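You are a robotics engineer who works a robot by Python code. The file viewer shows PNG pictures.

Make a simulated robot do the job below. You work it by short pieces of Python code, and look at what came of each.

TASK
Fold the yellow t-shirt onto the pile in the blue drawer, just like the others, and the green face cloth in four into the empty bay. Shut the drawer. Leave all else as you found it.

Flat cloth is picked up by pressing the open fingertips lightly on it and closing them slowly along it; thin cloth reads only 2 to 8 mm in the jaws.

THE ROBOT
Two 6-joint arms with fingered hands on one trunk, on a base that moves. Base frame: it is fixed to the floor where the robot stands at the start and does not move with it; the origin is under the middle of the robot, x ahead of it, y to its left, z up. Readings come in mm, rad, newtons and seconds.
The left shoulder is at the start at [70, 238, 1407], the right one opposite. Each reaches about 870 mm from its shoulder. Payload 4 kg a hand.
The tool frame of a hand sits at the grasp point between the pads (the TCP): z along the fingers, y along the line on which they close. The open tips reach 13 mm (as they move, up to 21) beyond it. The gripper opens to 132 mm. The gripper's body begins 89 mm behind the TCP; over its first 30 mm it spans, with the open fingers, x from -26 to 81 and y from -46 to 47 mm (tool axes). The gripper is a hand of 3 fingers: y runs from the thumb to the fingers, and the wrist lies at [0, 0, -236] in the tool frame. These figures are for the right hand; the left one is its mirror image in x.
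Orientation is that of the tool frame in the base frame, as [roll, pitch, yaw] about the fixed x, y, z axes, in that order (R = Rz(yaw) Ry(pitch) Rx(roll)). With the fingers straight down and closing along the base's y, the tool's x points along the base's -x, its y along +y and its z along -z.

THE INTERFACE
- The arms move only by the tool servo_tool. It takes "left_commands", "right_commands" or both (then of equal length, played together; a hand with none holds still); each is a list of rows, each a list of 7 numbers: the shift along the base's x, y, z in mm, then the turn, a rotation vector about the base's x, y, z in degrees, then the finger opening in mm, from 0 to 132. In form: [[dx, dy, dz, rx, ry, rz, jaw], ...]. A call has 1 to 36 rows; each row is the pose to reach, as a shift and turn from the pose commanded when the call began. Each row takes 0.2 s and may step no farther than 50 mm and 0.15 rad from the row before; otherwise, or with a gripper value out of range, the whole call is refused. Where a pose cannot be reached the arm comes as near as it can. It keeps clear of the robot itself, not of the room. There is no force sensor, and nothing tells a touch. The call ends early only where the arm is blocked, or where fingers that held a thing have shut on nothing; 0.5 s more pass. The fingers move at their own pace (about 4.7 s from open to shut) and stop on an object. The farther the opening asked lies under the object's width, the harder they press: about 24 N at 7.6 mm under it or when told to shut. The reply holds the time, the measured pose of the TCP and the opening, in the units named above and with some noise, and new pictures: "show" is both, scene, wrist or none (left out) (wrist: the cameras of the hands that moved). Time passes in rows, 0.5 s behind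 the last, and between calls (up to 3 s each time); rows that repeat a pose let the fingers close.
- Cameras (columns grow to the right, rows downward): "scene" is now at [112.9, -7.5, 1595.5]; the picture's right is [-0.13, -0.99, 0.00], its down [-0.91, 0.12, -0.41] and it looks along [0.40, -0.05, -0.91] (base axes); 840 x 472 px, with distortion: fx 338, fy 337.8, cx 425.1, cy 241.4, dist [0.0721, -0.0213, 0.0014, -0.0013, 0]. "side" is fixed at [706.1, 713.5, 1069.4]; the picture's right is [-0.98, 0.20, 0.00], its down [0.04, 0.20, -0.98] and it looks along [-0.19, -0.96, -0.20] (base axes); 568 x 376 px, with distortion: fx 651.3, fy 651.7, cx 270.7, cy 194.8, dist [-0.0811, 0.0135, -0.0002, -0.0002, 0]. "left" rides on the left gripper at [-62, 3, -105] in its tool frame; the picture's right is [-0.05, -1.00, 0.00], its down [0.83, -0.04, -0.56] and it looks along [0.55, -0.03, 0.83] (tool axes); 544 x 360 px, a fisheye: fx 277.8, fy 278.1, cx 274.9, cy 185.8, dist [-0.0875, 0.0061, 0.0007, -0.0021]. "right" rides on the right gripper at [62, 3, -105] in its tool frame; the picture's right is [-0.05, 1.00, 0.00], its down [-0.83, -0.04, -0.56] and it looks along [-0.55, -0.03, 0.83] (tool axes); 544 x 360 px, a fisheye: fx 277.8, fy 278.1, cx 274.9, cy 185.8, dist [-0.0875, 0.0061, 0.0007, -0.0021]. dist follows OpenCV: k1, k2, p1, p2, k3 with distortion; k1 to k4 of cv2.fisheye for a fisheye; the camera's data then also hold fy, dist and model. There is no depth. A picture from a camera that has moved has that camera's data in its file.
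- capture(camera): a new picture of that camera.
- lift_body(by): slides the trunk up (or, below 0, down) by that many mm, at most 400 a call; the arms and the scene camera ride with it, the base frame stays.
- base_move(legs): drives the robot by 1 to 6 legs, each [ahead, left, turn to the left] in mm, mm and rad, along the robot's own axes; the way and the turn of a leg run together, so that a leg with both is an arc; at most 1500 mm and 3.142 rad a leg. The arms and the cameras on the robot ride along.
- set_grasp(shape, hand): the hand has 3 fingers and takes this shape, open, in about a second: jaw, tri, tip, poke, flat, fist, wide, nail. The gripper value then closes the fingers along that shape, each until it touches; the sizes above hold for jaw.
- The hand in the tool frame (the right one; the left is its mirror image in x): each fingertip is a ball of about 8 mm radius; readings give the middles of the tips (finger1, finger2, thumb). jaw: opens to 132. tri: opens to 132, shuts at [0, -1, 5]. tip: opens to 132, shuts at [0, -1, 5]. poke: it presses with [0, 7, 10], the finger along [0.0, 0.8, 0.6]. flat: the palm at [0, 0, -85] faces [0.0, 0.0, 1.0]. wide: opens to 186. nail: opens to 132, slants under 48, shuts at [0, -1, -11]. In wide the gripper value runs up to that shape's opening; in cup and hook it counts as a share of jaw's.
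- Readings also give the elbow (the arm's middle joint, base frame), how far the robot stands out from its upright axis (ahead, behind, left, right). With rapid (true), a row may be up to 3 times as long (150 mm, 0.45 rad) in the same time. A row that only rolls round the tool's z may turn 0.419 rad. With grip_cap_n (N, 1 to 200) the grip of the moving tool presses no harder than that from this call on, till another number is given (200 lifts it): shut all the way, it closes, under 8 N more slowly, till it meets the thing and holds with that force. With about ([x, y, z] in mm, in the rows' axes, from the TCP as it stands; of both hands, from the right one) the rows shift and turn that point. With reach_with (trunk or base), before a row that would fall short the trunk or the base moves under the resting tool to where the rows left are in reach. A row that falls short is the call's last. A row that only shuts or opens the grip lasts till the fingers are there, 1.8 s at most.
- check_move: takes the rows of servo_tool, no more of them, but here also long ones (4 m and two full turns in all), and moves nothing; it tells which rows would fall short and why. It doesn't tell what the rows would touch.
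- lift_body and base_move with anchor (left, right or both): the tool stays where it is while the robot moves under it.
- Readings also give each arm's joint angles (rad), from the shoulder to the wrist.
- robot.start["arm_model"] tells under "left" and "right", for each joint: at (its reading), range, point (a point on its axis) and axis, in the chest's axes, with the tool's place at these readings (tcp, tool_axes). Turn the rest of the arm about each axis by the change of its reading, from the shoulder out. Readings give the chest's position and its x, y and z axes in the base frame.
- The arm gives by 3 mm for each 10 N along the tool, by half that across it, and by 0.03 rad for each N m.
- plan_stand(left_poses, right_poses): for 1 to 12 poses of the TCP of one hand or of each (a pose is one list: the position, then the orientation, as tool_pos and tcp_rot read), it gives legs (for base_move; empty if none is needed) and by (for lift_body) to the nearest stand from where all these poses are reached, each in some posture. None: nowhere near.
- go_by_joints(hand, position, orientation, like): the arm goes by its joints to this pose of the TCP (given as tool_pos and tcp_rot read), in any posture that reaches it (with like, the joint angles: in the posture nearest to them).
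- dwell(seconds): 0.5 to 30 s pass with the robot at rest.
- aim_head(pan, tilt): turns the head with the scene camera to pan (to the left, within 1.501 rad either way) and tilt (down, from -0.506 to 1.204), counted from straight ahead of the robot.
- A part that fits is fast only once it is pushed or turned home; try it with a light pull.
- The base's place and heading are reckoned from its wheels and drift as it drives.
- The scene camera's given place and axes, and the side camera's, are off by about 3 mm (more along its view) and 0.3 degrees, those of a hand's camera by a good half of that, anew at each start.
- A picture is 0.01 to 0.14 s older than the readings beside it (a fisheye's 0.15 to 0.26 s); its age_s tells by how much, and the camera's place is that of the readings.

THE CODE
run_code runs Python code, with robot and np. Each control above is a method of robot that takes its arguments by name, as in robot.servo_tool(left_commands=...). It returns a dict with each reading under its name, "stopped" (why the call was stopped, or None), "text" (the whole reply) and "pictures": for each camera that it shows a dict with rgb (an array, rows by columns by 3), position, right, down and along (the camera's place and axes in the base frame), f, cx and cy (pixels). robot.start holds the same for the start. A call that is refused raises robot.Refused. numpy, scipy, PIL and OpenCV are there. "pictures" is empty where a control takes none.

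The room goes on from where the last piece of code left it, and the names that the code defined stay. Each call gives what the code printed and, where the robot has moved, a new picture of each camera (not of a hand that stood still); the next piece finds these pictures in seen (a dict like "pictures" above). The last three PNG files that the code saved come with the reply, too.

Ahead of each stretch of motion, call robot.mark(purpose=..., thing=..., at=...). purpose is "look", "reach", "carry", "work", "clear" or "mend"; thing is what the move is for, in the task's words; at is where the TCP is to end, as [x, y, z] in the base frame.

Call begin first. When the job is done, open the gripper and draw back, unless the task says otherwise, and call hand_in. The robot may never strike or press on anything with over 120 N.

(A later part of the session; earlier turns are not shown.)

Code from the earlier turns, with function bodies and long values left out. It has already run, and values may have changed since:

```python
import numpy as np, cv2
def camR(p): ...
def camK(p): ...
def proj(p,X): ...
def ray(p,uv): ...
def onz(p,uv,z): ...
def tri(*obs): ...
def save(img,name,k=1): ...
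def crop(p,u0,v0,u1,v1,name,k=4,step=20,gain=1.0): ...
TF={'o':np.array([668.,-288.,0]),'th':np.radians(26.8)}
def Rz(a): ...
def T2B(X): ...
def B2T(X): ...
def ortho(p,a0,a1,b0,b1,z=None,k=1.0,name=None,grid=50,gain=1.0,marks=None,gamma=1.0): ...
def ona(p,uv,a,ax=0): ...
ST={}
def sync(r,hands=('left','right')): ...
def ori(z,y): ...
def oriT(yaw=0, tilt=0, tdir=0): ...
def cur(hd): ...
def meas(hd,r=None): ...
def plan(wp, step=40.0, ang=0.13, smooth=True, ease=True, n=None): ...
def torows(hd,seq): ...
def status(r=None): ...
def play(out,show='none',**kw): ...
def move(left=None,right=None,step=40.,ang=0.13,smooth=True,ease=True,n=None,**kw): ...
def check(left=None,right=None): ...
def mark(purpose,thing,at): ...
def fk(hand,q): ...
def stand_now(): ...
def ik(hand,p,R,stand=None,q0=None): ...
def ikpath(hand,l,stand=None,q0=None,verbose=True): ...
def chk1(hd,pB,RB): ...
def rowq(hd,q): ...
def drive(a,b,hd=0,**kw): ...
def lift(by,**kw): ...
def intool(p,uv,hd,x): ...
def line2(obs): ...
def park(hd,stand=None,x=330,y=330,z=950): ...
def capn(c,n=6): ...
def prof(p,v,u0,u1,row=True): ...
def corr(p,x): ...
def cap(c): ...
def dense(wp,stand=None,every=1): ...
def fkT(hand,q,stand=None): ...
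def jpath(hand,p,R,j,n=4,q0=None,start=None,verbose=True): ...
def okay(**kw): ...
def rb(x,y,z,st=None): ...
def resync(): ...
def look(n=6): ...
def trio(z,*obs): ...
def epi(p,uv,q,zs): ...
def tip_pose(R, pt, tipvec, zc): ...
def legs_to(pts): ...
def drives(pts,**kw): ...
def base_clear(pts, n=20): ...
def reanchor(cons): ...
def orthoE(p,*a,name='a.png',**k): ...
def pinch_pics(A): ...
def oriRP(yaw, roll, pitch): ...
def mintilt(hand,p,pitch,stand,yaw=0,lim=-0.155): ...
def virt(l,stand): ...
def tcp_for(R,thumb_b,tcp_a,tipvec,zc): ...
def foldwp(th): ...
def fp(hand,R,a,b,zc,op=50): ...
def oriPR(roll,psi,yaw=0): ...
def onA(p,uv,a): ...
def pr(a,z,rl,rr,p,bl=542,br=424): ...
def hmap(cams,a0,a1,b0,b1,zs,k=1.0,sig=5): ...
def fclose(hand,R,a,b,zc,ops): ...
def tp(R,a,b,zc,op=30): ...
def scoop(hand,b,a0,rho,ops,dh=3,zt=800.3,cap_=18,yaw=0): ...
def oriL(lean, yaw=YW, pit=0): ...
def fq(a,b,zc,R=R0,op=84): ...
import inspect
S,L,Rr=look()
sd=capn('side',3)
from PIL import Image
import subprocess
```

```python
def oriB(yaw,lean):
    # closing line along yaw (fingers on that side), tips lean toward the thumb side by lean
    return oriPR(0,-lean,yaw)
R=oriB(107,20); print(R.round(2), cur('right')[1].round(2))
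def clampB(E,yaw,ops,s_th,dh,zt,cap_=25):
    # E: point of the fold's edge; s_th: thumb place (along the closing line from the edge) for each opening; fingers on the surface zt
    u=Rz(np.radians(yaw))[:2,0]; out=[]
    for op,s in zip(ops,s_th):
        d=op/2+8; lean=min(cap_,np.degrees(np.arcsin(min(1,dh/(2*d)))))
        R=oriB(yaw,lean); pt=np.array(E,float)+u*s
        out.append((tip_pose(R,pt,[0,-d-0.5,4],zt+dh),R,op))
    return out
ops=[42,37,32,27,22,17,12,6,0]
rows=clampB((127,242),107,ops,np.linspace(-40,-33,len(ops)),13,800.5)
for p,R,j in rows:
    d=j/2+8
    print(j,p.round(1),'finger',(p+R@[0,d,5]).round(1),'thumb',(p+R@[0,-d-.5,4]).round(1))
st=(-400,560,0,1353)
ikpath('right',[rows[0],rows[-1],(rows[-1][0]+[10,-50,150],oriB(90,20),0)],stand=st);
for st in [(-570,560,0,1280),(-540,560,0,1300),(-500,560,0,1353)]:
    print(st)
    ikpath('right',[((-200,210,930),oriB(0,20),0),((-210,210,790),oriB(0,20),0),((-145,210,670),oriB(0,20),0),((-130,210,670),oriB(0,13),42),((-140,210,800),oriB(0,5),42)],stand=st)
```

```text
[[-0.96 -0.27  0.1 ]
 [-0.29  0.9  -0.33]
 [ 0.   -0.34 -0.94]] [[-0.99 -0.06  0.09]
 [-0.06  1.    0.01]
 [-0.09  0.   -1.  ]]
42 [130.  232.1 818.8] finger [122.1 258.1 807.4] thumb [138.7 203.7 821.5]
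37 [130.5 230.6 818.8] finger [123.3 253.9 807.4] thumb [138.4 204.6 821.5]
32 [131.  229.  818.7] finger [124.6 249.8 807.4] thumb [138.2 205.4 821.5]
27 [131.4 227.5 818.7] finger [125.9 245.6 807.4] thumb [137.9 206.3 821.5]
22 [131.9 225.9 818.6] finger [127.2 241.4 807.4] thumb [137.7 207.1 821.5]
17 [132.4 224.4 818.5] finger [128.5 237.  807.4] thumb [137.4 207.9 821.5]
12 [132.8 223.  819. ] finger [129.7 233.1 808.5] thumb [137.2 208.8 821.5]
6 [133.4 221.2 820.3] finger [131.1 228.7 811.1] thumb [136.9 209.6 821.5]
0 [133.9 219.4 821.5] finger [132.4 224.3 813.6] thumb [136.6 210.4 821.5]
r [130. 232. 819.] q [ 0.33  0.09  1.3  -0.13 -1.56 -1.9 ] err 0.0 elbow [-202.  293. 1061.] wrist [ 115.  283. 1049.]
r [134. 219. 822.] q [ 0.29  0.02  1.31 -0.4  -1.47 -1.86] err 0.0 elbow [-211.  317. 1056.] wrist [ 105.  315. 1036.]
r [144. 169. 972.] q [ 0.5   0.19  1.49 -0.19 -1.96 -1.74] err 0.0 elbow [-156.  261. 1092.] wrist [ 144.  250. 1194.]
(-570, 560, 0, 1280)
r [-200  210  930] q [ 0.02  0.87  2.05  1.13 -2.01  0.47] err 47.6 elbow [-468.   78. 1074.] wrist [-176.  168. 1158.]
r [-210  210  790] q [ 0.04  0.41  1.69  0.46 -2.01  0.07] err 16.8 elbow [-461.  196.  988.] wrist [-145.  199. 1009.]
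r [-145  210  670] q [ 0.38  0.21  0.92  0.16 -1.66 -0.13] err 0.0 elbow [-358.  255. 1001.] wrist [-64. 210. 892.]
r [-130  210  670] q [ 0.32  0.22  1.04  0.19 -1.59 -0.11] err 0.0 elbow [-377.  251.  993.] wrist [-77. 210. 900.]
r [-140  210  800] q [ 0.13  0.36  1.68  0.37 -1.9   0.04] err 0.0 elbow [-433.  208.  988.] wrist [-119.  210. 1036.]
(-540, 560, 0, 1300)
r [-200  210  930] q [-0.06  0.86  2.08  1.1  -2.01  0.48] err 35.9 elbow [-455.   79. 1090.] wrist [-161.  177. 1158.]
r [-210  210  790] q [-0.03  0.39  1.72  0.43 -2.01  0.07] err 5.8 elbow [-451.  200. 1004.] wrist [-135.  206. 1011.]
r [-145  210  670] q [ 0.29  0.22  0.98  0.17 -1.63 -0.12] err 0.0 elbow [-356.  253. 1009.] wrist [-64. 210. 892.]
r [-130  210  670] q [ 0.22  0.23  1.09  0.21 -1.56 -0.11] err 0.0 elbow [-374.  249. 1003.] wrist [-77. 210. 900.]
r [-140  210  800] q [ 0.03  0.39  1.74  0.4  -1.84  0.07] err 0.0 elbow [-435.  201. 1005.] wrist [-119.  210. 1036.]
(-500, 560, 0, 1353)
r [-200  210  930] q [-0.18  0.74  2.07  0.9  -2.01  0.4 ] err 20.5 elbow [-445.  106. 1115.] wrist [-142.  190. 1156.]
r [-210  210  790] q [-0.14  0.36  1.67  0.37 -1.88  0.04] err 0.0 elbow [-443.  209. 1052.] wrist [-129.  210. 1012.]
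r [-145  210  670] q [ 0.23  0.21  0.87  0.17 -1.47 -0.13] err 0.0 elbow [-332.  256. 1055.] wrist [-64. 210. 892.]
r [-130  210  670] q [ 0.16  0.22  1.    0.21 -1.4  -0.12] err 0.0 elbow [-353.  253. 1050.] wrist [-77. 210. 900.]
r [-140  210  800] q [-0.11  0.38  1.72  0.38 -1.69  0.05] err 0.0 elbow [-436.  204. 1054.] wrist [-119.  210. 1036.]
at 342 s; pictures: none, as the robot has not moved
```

```python
for st in [(-400,560,0,1353),(-400,560,0,1410),(-400,540,0,1410)]:
    print(st)
    ikpath('right',[rows[0],rows[-1],((140,170,950),oriB(100,18),0),((-30,200,950),oriB(40,12),0),((-190,210,930),oriB(0,10),0),((-210,210,790),oriB(0,20),0),((-145,210,670),oriB(0,22),0),((-130,210,670),oriB(0,13),42),((-140,210,800),oriB(0,5),42)],stand=st)
```

```text
(-400, 560, 0, 1353)
r [130. 232. 819.] q [ 0.33  0.09  1.3  -0.13 -1.56 -1.9 ] err 0.0 elbow [-202.  293. 1061.] wrist [ 115.  283. 1049.]
r [134. 219. 822.] q [ 0.29  0.02  1.31 -0.4  -1.47 -1.86] err 0.0 elbow [-211.  317. 1056.] wrist [ 105.  315. 1036.]
r [140 170 950] q [ 0.43  0.22  1.53 -0.11 -1.88 -1.87] err 0.0 elbow [-175.  252. 1082.] wrist [ 127.  242. 1175.]
r [-30 200 950] q [-0.05  0.63  2.07  0.63 -2.01 -0.41] err 25.8 elbow [-315.  134. 1093.] wrist [ -19.  207. 1180.]
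r [-190  210  930] q [-0.8   1.57  2.39  1.08 -1.17  0.92] err 1.8 elbow [-313.    2. 1332.] wrist [-147.  212. 1162.]
r [-210  210  790] q [-0.47  0.49  1.92  0.49 -1.76  0.16] err 0.0 elbow [-435.  172. 1087.] wrist [-129.  210. 1012.]
r [-145  210  670] q [-0.1   0.25  1.24  0.24 -1.54 -0.08] err 0.0 elbow [-332.  242. 1042.] wrist [-56. 210. 889.]
r [-130  210  670] q [-0.18  0.27  1.36  0.28 -1.42 -0.06] err 0.0 elbow [-358.  236. 1044.] wrist [-77. 210. 900.]
r [-140  210  800] q [-0.45  0.53  1.98  0.49 -1.56  0.2 ] err 0.0 elbow [-427.  161. 1091.] wrist [-119.  210. 1036.]
(-400, 560, 0, 1410)
r [130. 232. 819.] q [ 0.35  0.08  1.08 -0.14 -1.36 -1.87] err 0.0 elbow [-194.  297. 1122.] wrist [ 115.  283. 1049.]
r [134. 219. 822.] q [ 0.33  0.01  1.08 -0.42 -1.29 -1.78] err 0.0 elbow [-202.  318. 1117.] wrist [ 105.  315. 1036.]
r [140 170 950] q [ 0.39  0.2   1.41 -0.12 -1.73 -1.84] err 0.0 elbow [-186.  258. 1131.] wrist [ 127.  242. 1175.]
r [-30 200 950] q [-0.02  0.4   1.91  0.3  -2.01 -0.61] err 7.3 elbow [-308.  198. 1115.] wrist [1.000e+00 2.270e+02 1.179e+03]
r [-190  210  930] q [-0.63  0.88  2.25  0.77 -1.59  0.5 ] err 0.0 elbow [-429.   76. 1227.] wrist [-149.  210. 1163.]
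r [-210  210  790] q [-0.41  0.38  1.71  0.38 -1.64  0.05] err 0.0 elbow [-425.  204. 1125.] wrist [-129.  210. 1012.]
r [-145  210  670] q [ 0.04  0.21  0.88  0.2  -1.32 -0.14] err 0.0 elbow [-290.  256. 1099.] wrist [-56. 210. 889.]
r [-130  210  670] q [-0.06  0.22  1.04  0.24 -1.22 -0.12] err 0.0 elbow [-322.  251. 1097.] wrist [-77. 210. 900.]
r [-140  210  800] q [-0.41  0.41  1.78  0.39 -1.45  0.08] err 0.0 elbow [-422.  195. 1128.] wrist [-119.  210. 1036.]
(-400, 540, 0, 1410)
r [130. 232. 819.] q [ 0.35  0.04  1.08 -0.18 -1.37 -1.85] err 0.0 elbow [-194.  290. 1121.] wrist [ 115.  283. 1049.]
r [134. 219. 822.] q [ 0.33 -0.03  1.08 -0.46 -1.3  -1.76] err 0.0 elbow [-202.  311. 1117.] wrist [ 105.  315. 1036.]
r [140 170 950] q [ 0.38  0.15  1.42 -0.17 -1.74 -1.83] err 0.0 elbow [-186.  254. 1129.] wrist [ 127.  242. 1175.]
r [-30 200 950] q [-0.03  0.33  1.93  0.24 -2.01 -0.62] err 12.2 elbow [-312.  198. 1107.] wrist [  -4.  225. 1177.]
r [-190  210  930] q [-0.59  0.72  2.27  0.66 -1.71  0.44] err 0.0 elbow [-441.   91. 1193.] wrist [-149.  210. 1163.]
r [-210  210  790] q [-0.41  0.31  1.73  0.32 -1.67  0.05] err 0.0 elbow [-427.  203. 1119.] wrist [-129.  210. 1012.]
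r [-145  210  670] q [ 0.03  0.17  0.91  0.16 -1.33 -0.11] err 0.0 elbow [-294.  247. 1096.] wrist [-56. 210. 889.]
r [-130  210  670] q [-0.07  0.19  1.06  0.19 -1.23 -0.1 ] err 0.0 elbow [-325.  243. 1094.] wrist [-77. 210. 900.]
r [-140  210  800] q [-0.41  0.34  1.8   0.32 -1.47  0.08] err 0.0 elbow [-424.  195. 1121.] wrist [-119.  210. 1036.]
at 342 s; pictures: none, as the robot has not moved
```

```python
st=(-440,560,0,1353)
ikpath('right',[rows[0],rows[-1]],stand=st);
st=(-440,560,0,1400)
ikpath('right',[((134,219,868),rows[-1][1],0),((130,180,935),oriB(100,18),0),((10,200,935),oriB(50,10),0),((-100,210,890),oriB(15,10),0),((-190,210,810),oriB(0,15),0),((-145,210,670),oriB(0,22),0),((-130,210,670),oriB(0,13),42),((-140,210,800),oriB(0,0),42)],stand=st)
mark('reach','green face cloth',(130,232,819))
drive(-440,560,0)
S,L,Rr=look()
ortho(S,-60,700,-60,1260,z=801,k=1,name='o1.png',gain=1.2)
ortho(Rr,0,300,20,320,z=818,k=3,name='o2.png',gain=1.2)
```

```text
r [130. 232. 819.] q [ 0.47  0.08  1.08 -0.14 -1.48 -1.89] err 0.0 elbow [-200.  297. 1083.] wrist [ 115.  283. 1049.]
r [134. 219. 822.] q [ 0.44  0.01  1.1  -0.41 -1.41 -1.83] err 0.0 elbow [-209.  318. 1076.] wrist [ 105.  315. 1036.]
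r [134 219 868] q [ 0.44  0.02  1.09 -0.41 -1.41 -1.83] err 0.0 elbow [-209.  317. 1124.] wrist [ 105.  315. 1082.]
r [130 180 935] q [ 0.49  0.16  1.25 -0.17 -1.67 -1.84] err 0.0 elbow [-198.  272. 1135.] wrist [ 117.  252. 1160.]
r [ 10 200 935] q [ 0.23  0.28  1.63  0.14 -1.97 -0.9 ] err 0.0 elbow [-275.  235. 1107.] wrist [  36.  231. 1168.]
r [-100  210  890] q [-0.11  0.4   1.85  0.37 -1.89 -0.16] err 0.0 elbow [-376.  198. 1104.] wrist [ -60.  221. 1123.]
r [-190  210  810] q [-0.32  0.4   1.76  0.4  -1.69  0.07] err 0.0 elbow [-437.  198. 1110.] wrist [-129.  210. 1038.]
r [-145  210  670] q [ 0.16  0.2   0.77  0.17 -1.33 -0.15] err 0.0 elbow [-292.  259. 1096.] wrist [-56. 210. 889.]
r [-130  210  670] q [ 0.05  0.21  0.96  0.22 -1.25 -0.13] err 0.0 elbow [-327.  254. 1089.] wrist [-77. 210. 900.]
r [-140  210  800] q [-0.36  0.41  1.78  0.38 -1.41  0.08] err 0.0 elbow [-447.  196. 1114.] wrist [-140.  210. 1036.]
left [-27.1 767.8 905.5] cmd [-27.1 767.8 905.5] z [ 0.14 -0.21 -0.97] y [0.99 0.   0.14] jaw 46.6 q [-0.07, 0.082, 0.0, 2.066, 0.3, -1.838, 0.099] elbow [-361.  827. 1033.]
right [138.4 230.7 887.8] cmd [138.4 230.7 887.8] z [ 0.09  0.02 -1.  ] y [-0.21  0.98  0.  ] jaw 84.0 q [0.475, 0.232, 0.0, 1.29, 0.237, -1.684, -1.838] elbow [-198.  252. 1090.]
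t 343.7 robot [-437.  560.] 0.3 chest z 1353.2 stopped None
at 344 s; pictures: scene, right, left, side, o1.png, o2.png
```

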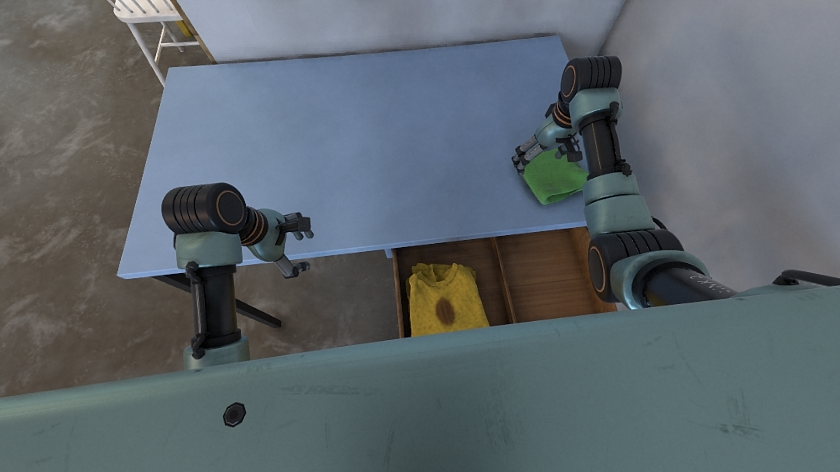

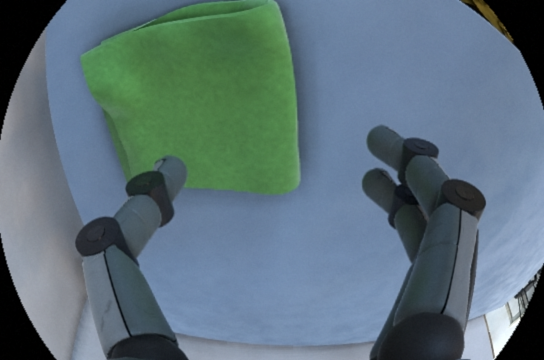

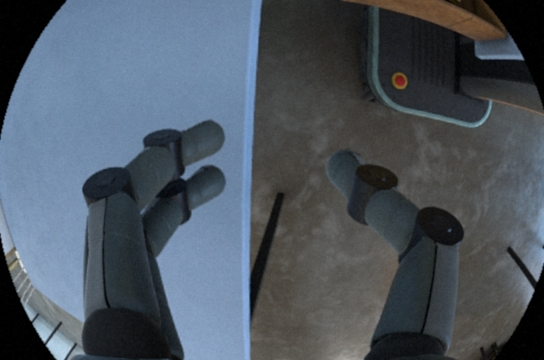

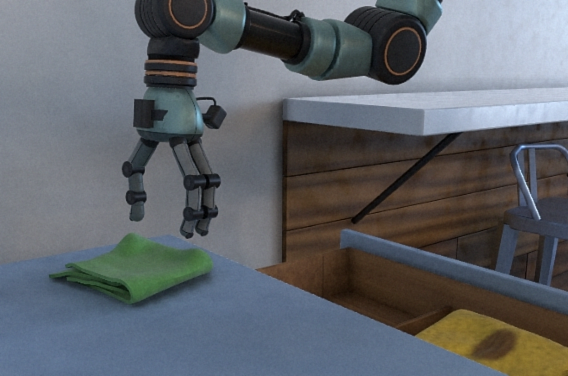

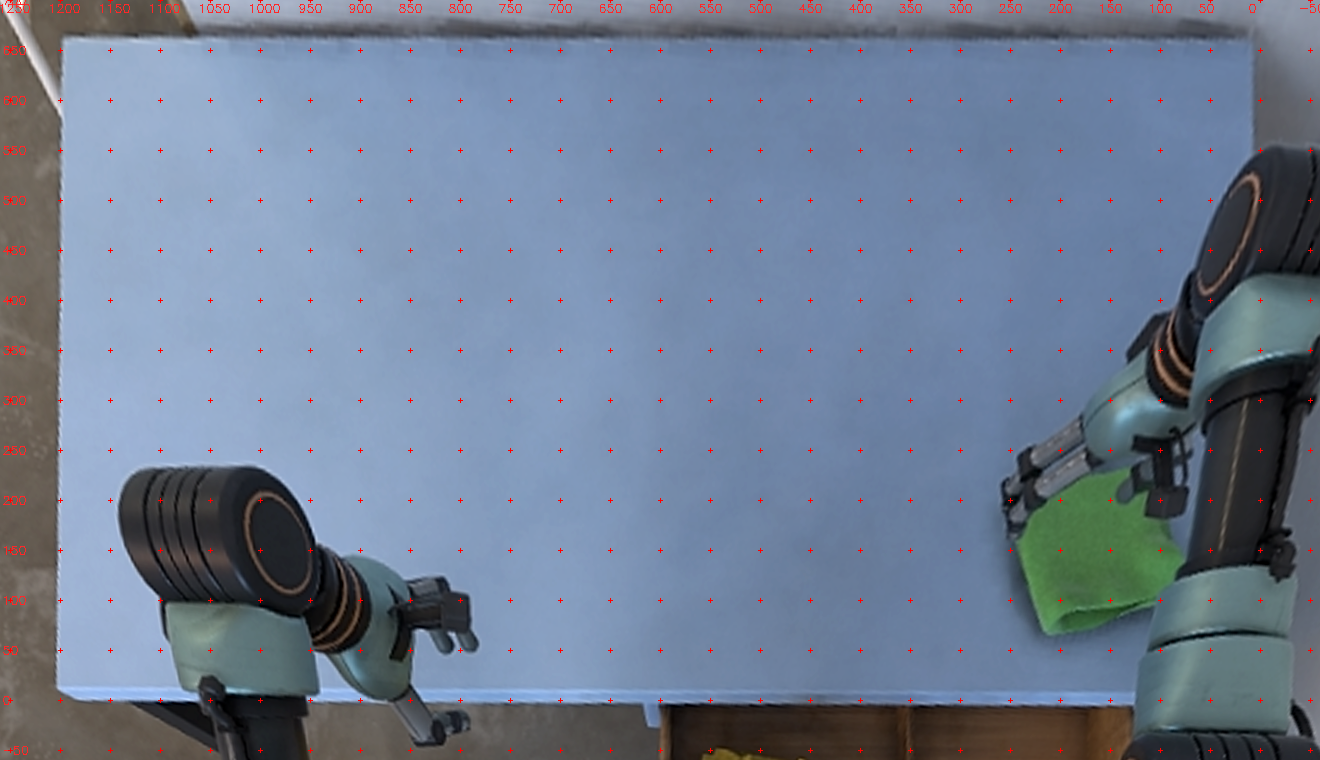

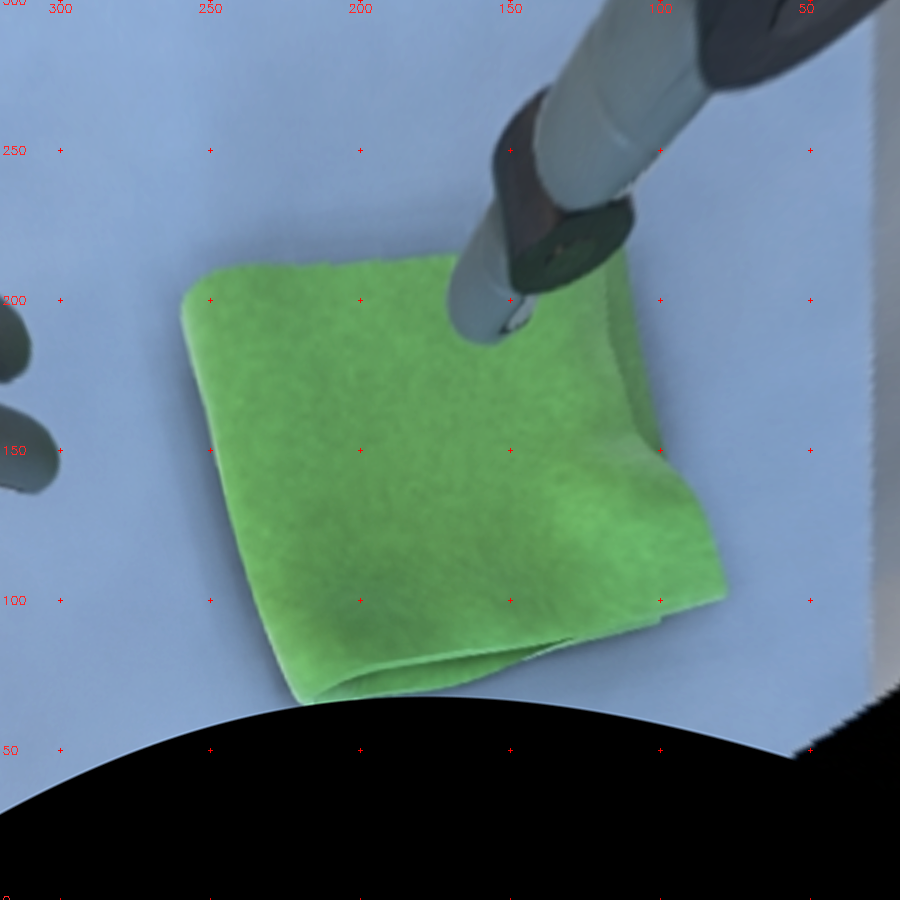

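```python
E=(133,243); ops=[42,37,32,27,22,17,12,6,0]
rows=clampB(E,106,ops,np.linspace(-40,-33,len(ops)),13,801.3)
p0,R0,_=rows[0]
W=[(p0+[0,1,28],R0,46),(p0,R0,42)]
okay(right=W+rows[1:])
mark('reach','green face cloth',p0)
move(right=W,n=8)
S,L,Rr=look(); sd=capn('side',3)
Image.fromarray(Rr['rgb'].astype(np.uint8)).resize((1088,720),Image.LANCZOS).save('r.png')
crop(sd,20,150,280,330,'sd.png',k=4,gain=1.3)
```

```text
6 rows: every row is in reach
at 346 s; pictures: scene, right, side, r.png, sd.png
```

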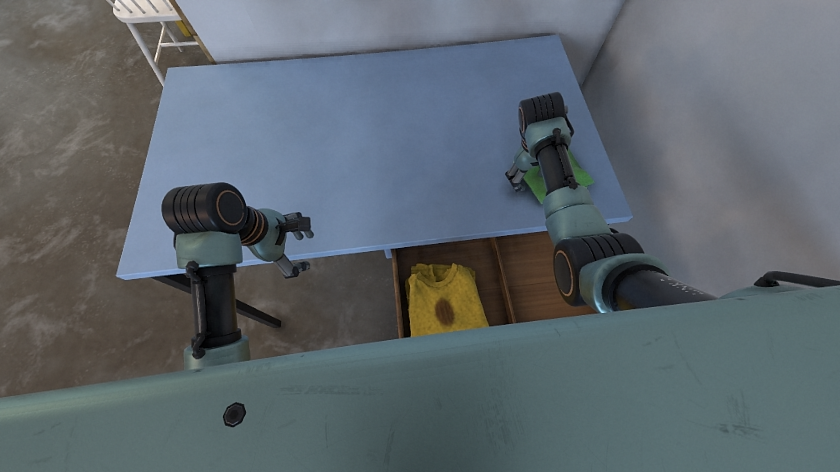

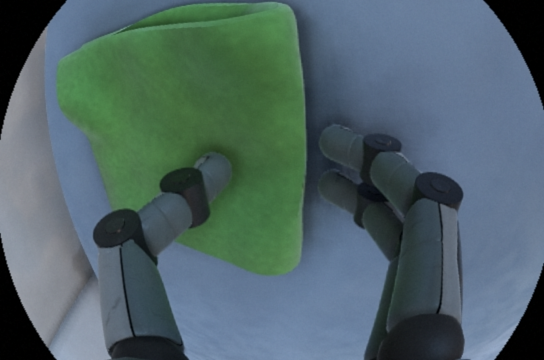

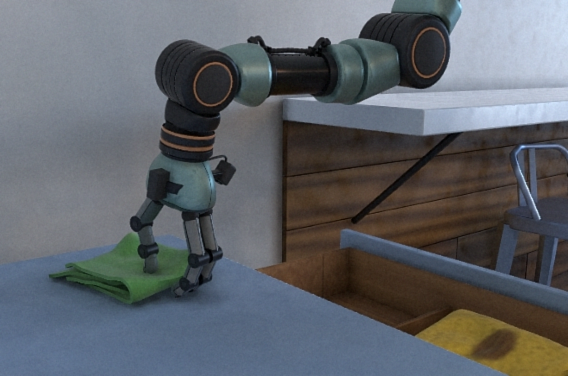

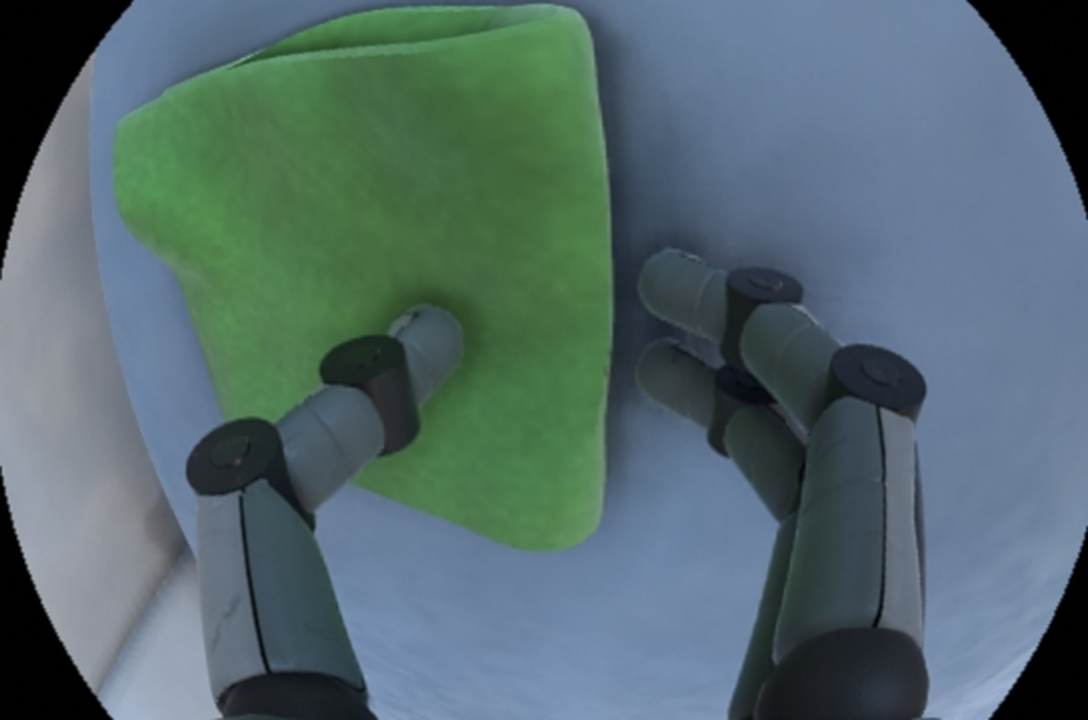

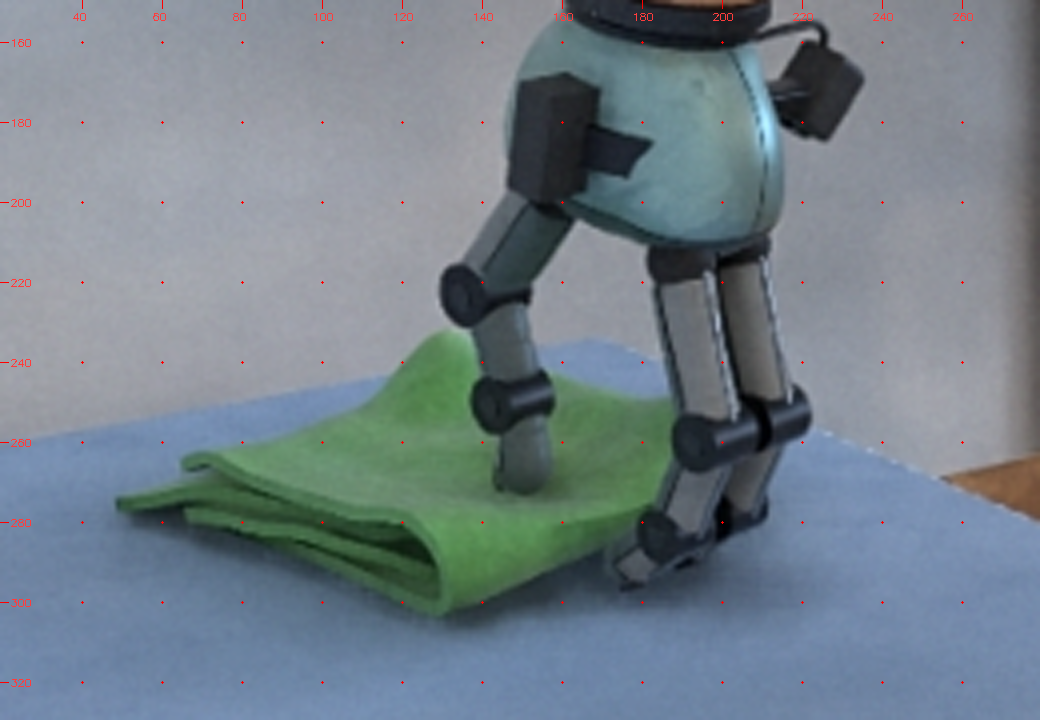

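```python
status()
play({'right':rows[1:]+[rows[-1]]*1})
status()
S,L,Rr=look(); sd=capn('side',3)
Image.fromarray(Rr['rgb'].astype(np.uint8)).resize((1088,720),Image.LANCZOS).save('r.png')
crop(sd,20,150,280,330,'sd.png',k=4,gain=1.3)
```

```text
left [-26.7 767.4 905.6] cmd [-27.1 767.8 905.5] z [ 0.14 -0.21 -0.97] y [0.99 0.   0.14] jaw 46.6 q [-0.072, 0.08, 0.0, 2.068, 0.3, -1.838, 0.099] elbow [-362.  826. 1033.]
right [136.3 233.2 820.2] cmd [135.9 233.  819.6] z [ 0.06 -0.21 -0.98] y [-0.27  0.94 -0.22] jaw 41.7 q [0.473, 0.087, 0.0, 1.094, -0.133, -1.496, -1.88] elbow [-196.  298. 1083.]
t 345.5 robot [-437.  560.] 0.3 chest z 1353.3 stopped None
left [-26.6 767.6 905.5] cmd [-27.1 767.8 905.5] z [ 0.14 -0.21 -0.97] y [0.99 0.   0.14] jaw 46.6 q [-0.07, 0.08, 0.0, 2.066, 0.3, -1.838, 0.099] elbow [-360.  827. 1033.]
right [139.5 220.2 822.6] cmd [139.5 220.3 822.3] z [ 0.12 -0.41 -0.91] y [-0.25  0.87 -0.42] jaw 16.3 q [0.438, 0.019, 0.0, 1.107, -0.407, -1.426, -1.819] elbow [-205.  319. 1076.]
t 347.5 robot [-437.  560.] 0.3 chest z 1353.2 stopped None
at 348 s; pictures: scene, right, side, r.png, sd.png
```

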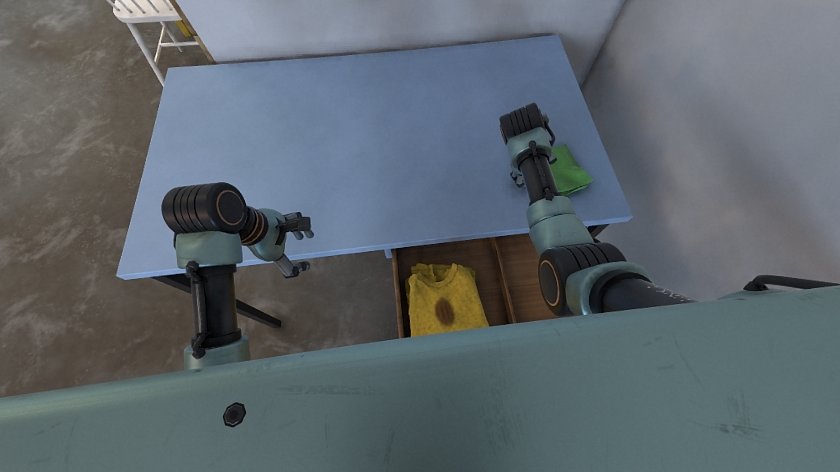

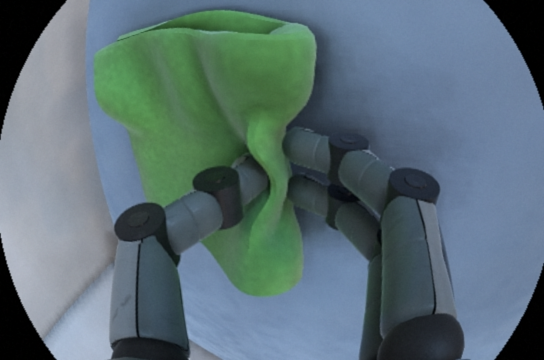

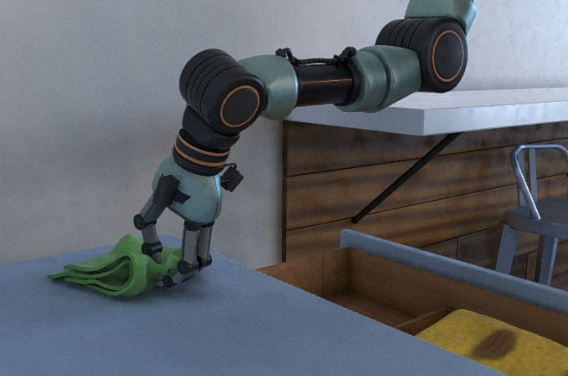

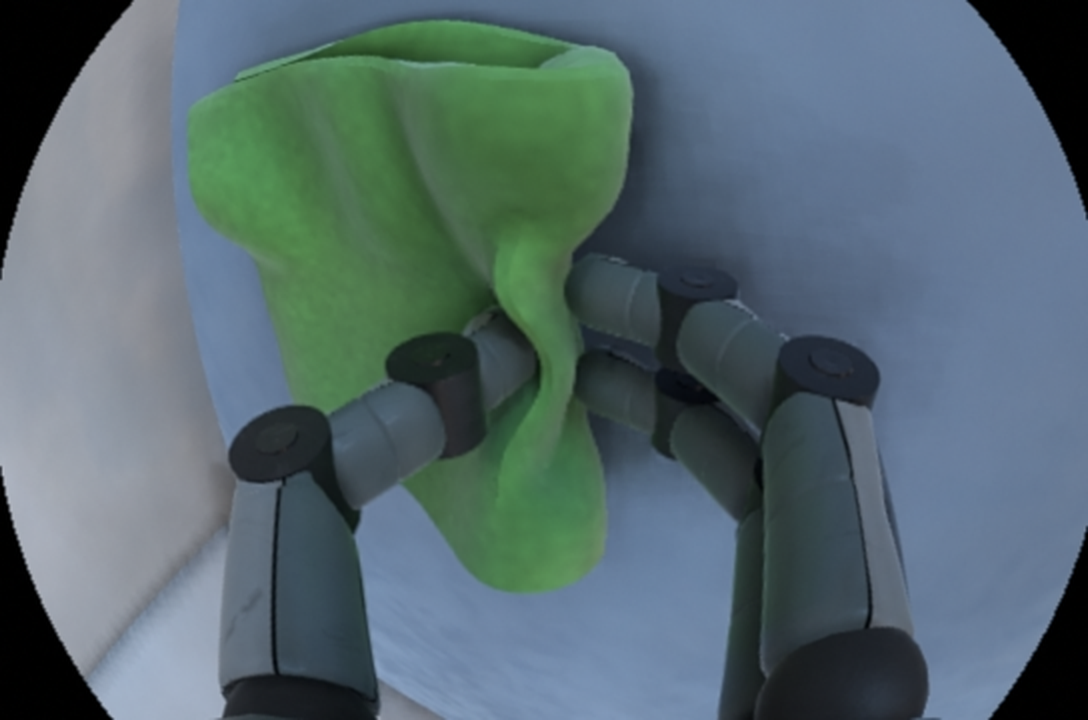

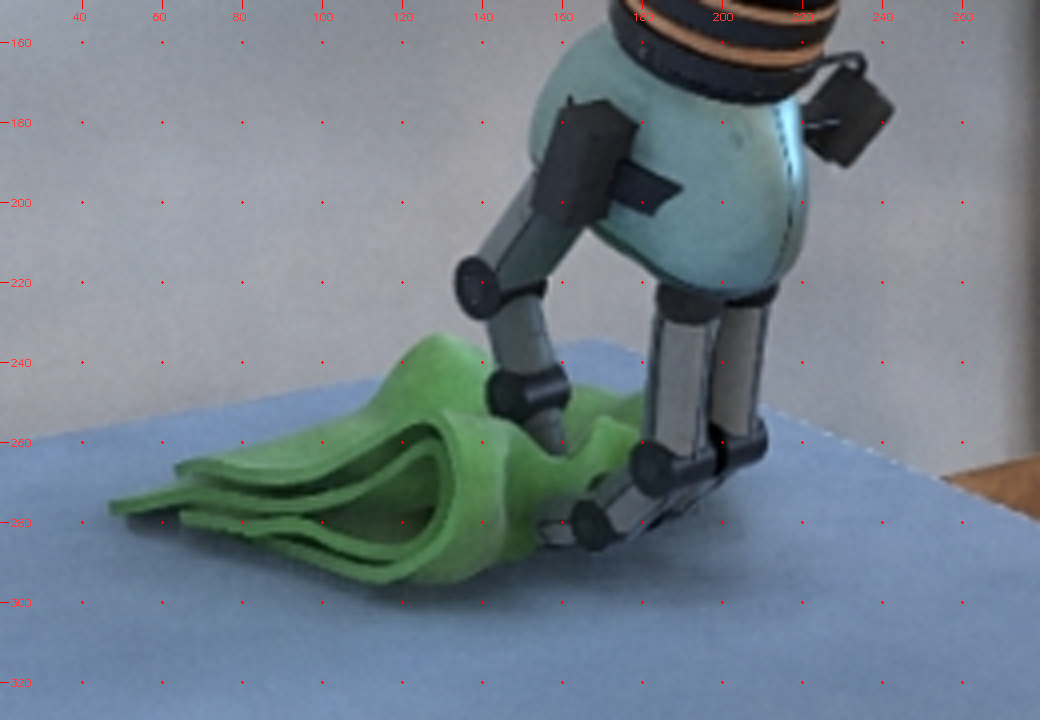

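```python
mark('carry','green face cloth',(-145,210,670))
lift(50)
resync()
j=ST['r']['right gripper opening'] if 'right gripper opening' in ST['r'] else None
print(cur('right')[2], j)
W=[((143,200,925),oriB(102,20),0),((130,190,950),oriB(92,15),0)]
okay(right=W)
move(right=W,step=25)
status()
S,L,Rr=look(); sd=capn('side',3)
Image.fromarray(Rr['rgb'].astype(np.uint8)).resize((1088,720),Image.LANCZOS).save('r.png')
crop(sd,20,90,280,310,'sd.png',k=4,gain=1.3)
```

```text
left [-26.2 767.  954.9] cmd [-26.2 767.  954.9] z [ 0.14 -0.21 -0.97] y [0.99 0.   0.14] jaw 46.6 q [-0.072, 0.079, 0.0, 2.066, 0.298, -1.838, 0.098] elbow [-361.  826. 1083.]
right [139.9 219.6 871.3] cmd [139.9 219.6 871.3] z [ 0.11 -0.41 -0.91] y [-0.25  0.87 -0.42] jaw 15.6 q [0.44, 0.019, 0.0, 1.103, -0.407, -1.424, -1.819] elbow [-204.  319. 1126.]
t 348.7 robot [-437.  560.] 0.3 chest z 1403.1 stopped None
resync left [0.8 0.1 0.2] 0.1
resync right [0.1 0.2 0.4] 0.03
0 None
4 rows: every row is in reach
left [-26.5 766.9 955.3] cmd [-25.5 766.7 955.1] z [ 0.14 -0.21 -0.97] y [0.99 0.   0.14] jaw 46.6 q [-0.072, 0.079, 0.0, 2.068, 0.298, -1.84, 0.098] elbow [-361.  826. 1083.]
right [130.4 190.5 950.8] cmd [130. 190. 950.] z [ 0.01 -0.26 -0.97] y [-0.04  0.97 -0.26] jaw 14.5 q [0.503, 0.171, 0.0, 1.283, -0.108, -1.756, -1.709] elbow [-189.  270. 1141.]
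t 350.3 robot [-437.  560.] 0.3 chest z 1403.1 stopped None
at 351 s; pictures: scene, right, left, side, r.png, sd.png
```

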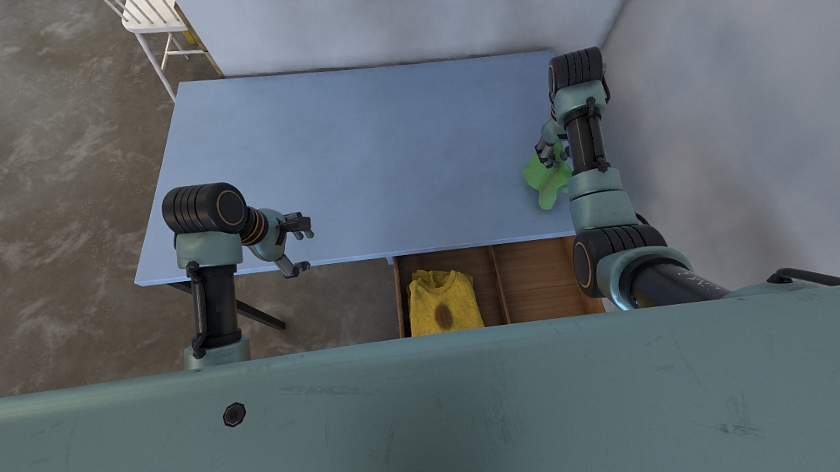

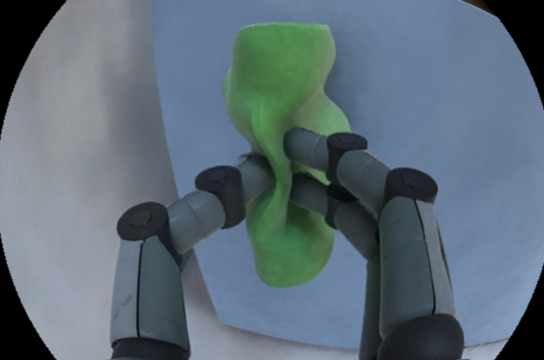

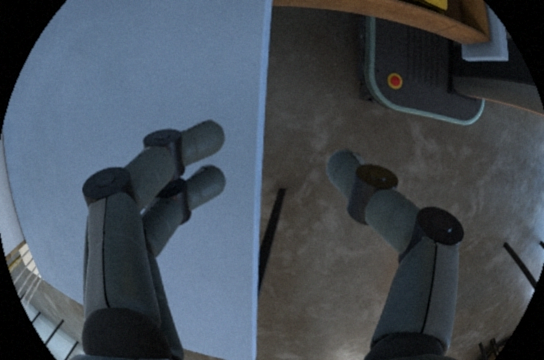

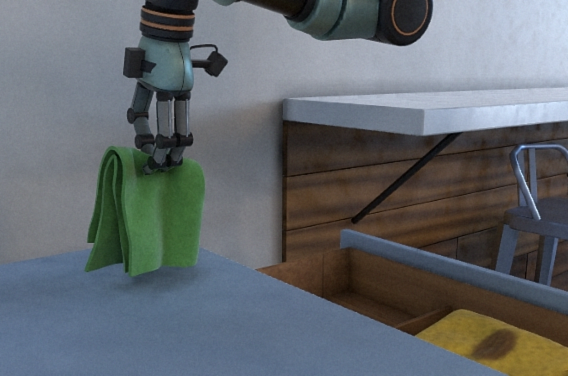

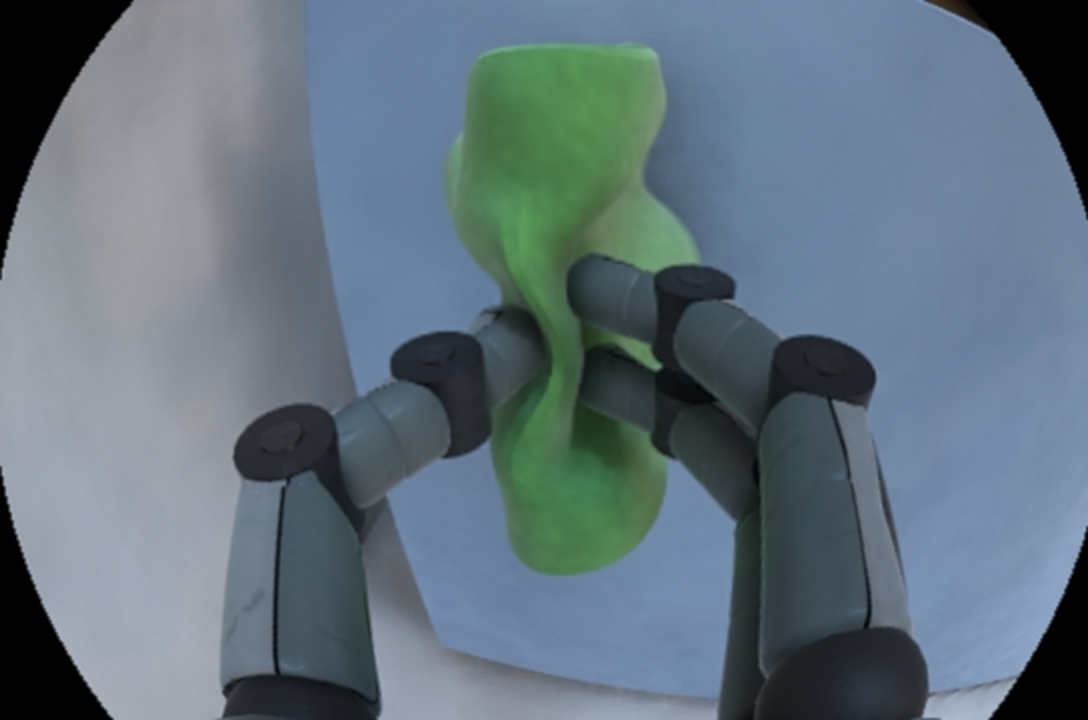

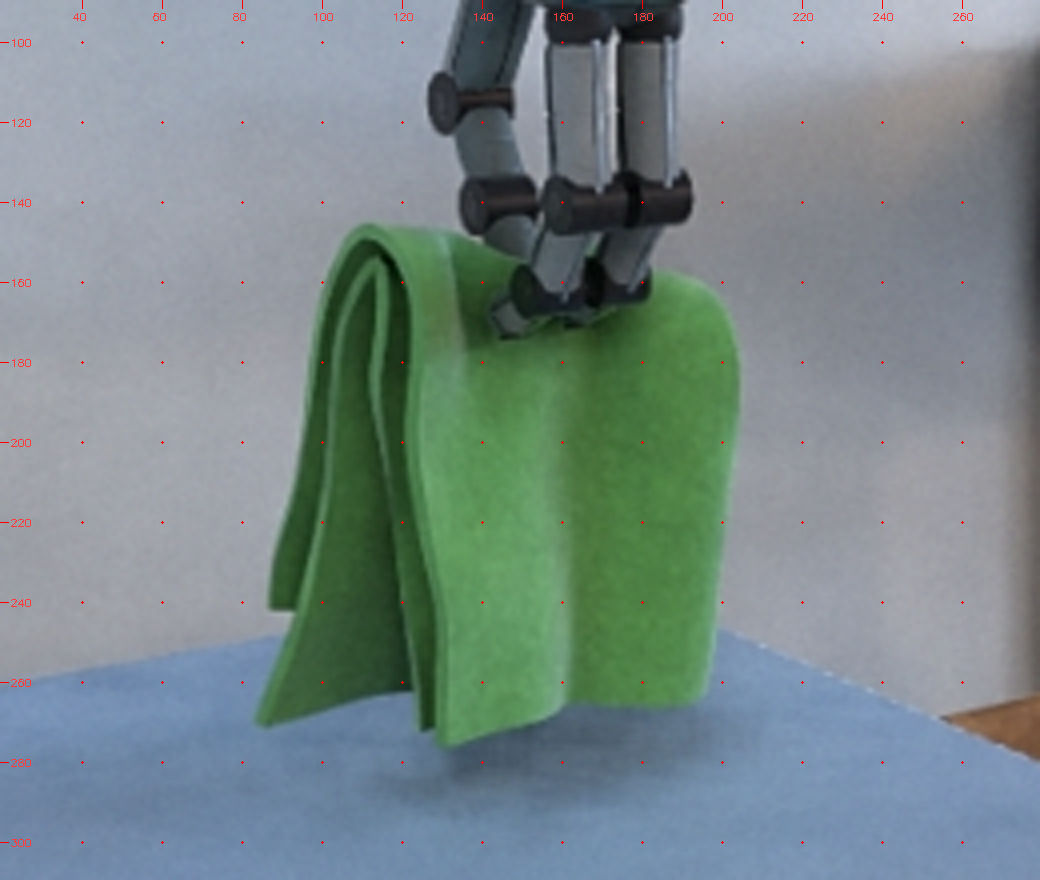

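```python
def rayT(p,uv):
    o=B2T(p['position']); d=ray(p,uv)
    if isinstance(d,tuple): d=d[1]
    d=np.array(d,float).reshape(-1)[:3]@Rz(TF['th']); return o,d/np.linalg.norm(d)
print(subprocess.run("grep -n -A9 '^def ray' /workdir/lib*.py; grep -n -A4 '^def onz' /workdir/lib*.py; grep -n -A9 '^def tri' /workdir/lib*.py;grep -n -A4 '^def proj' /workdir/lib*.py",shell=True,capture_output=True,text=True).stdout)
print('side at',B2T(sd['position']))
for nm,uv,aa in [('finger outer far',(131,276),(195,205)),('finger inner far',(125,272),(195,205)),('thumb inner far',(84,270),(195,205,215)),('thumb outer far',(87,241),(195,205)),('finger near',(195,265),(55,65,75)),('top far',(112,146),(195,205))]:
    o,d=rayT(sd,uv); print(nm,[ (o+d*(a-o[0])/d[0]).round().tolist() for a in aa])
crop(S,480,120,620,240,'s.png',k=7,gain=1.3)
ortho(S,-300,40,40,640,z=655,k=2,name='o1.png',gain=1.8)
```

```text
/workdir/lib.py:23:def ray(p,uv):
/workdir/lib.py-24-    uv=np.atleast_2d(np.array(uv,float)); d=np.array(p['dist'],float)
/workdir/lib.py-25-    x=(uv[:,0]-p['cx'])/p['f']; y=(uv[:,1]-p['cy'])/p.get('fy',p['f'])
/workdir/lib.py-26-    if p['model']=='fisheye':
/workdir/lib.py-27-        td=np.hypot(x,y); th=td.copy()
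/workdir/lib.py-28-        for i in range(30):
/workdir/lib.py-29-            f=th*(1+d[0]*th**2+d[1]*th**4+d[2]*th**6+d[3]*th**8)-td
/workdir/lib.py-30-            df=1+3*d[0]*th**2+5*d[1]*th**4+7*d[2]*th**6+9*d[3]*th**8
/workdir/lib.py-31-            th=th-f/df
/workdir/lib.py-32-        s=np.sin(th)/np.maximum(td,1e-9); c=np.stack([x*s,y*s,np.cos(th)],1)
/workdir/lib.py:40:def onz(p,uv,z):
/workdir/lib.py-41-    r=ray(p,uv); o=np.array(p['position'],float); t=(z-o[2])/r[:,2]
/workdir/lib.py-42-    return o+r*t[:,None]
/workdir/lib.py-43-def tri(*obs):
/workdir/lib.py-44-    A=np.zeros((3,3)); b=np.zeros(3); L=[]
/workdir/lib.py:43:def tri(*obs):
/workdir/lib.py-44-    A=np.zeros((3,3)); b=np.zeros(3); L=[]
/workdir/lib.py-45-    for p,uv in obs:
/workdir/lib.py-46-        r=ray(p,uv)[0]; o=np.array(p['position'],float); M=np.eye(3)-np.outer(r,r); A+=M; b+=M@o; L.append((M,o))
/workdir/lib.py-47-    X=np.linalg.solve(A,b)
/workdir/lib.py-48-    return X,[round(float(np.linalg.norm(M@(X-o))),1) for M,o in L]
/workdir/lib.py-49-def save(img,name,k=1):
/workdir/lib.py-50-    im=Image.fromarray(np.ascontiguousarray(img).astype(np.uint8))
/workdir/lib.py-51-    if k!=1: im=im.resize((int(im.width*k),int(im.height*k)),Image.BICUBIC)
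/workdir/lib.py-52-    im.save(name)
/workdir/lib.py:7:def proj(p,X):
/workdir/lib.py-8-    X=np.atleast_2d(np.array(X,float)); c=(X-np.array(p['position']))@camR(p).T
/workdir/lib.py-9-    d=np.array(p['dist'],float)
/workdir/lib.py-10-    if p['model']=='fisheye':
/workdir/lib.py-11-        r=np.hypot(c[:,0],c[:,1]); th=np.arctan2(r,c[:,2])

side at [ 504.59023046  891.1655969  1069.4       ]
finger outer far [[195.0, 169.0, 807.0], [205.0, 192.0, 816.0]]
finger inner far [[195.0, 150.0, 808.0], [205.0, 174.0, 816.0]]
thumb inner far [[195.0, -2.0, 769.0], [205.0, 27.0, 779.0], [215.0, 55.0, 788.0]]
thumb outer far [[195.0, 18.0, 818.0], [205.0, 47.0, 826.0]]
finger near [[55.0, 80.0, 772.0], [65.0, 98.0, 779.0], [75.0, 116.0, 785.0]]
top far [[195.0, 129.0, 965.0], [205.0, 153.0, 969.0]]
at 351 s; pictures: s.png, o1.png
```

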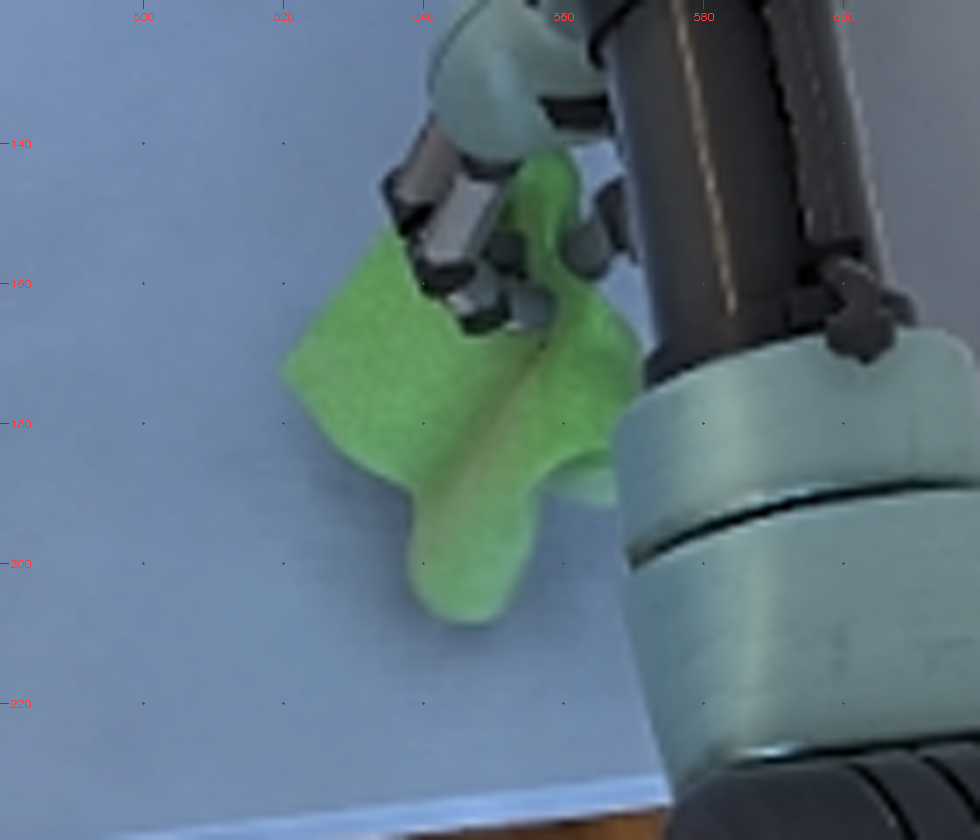

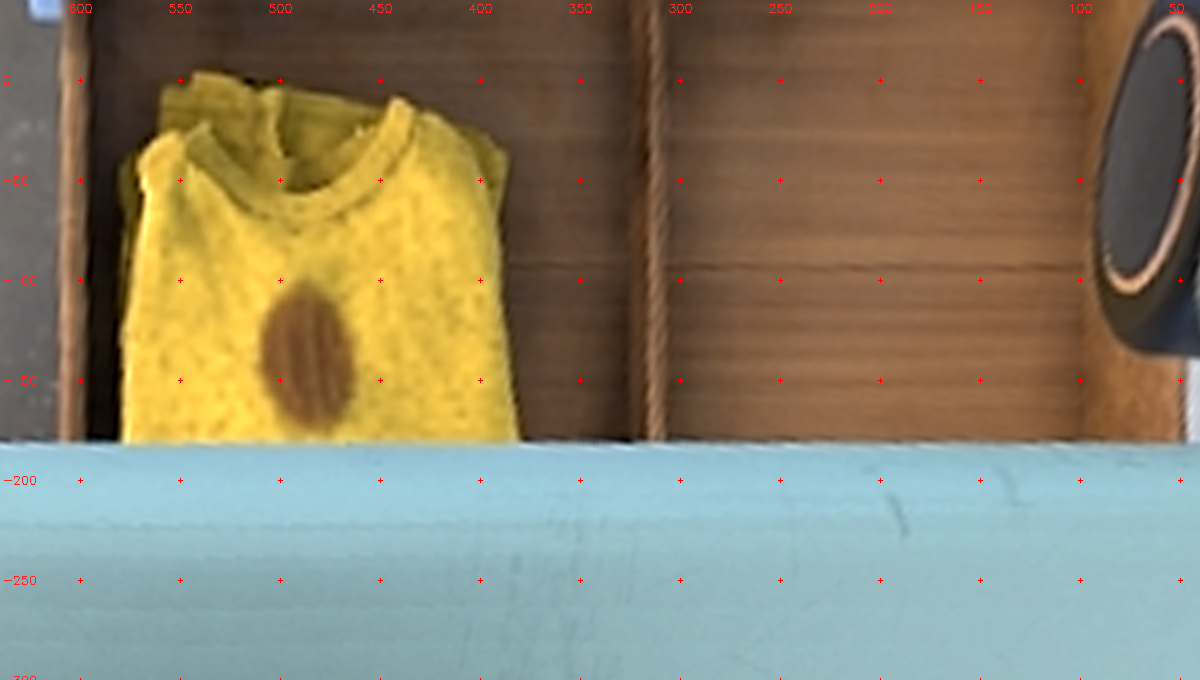

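```python
W=[((20,205,947),oriB(50,8),0),((-95,211,920),oriB(14,10),0),((-170,211,860),oriB(2,18),0),((-215,211,803),oriB(0,28),0)]
ikpath('right',W)
if okay(right=W):
    mark('carry','green face cloth',(-95,211,670))
    move(right=W,step=28,ang=0.12)
    status()
S,L,Rr=look(); sd=capn('side',3)
Image.fromarray(np.clip(Rr['rgb']*1.3,0,255).astype(np.uint8)).resize((1088,720),Image.LANCZOS).save('r.png')
crop(sd,250,150,510,350,'sd.png',k=4,gain=1.6)
```

```text
r [ 20 205 947] q [ 0.22  0.31  1.66  0.2  -1.97 -0.88] err 0.0 elbow [-268.  229. 1112.] wrist [  41.  230. 1181.]
r [-95 211 920] q [-0.11  0.46  1.92  0.45 -1.95 -0.09] err 0.0 elbow [-367.  184. 1114.] wrist [ -55.  221. 1153.]
r [-170  211  860] q [-0.26  0.44  1.84  0.45 -1.87  0.09] err 0.0 elbow [-411.  188. 1116.] wrist [ -97.  214. 1085.]
r [-215  211  803] q [-0.24  0.35  1.6   0.35 -1.85  0.02] err 0.0 elbow [-407.  216. 1104.] wrist [-104.  211. 1012.]
16 rows: every row is in reach
left [-26.3 767.1 955.8] cmd [-25.5 766.7 955.1] z [ 0.14 -0.21 -0.97] y [0.99 0.   0.14] jaw 46.6 q [-0.068, 0.08, 0.0, 2.065, 0.3, -1.84, 0.099] elbow [-360.  827. 1083.]
right [-216.   211.1  803.3] cmd [-215.  211.  803.] z [-0.47 -0.01 -0.88] y [ 0.88  0.   -0.47] jaw 12.2 q [-0.241, 0.34, 0.0, 1.614, 0.339, -1.859, 0.012] elbow [-410.  218. 1103.]
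t 356.3 robot [-437.  560.] 0.3 chest z 1403.1 stopped None
at 357 s; pictures: scene, right, side, r.png, sd.png
```

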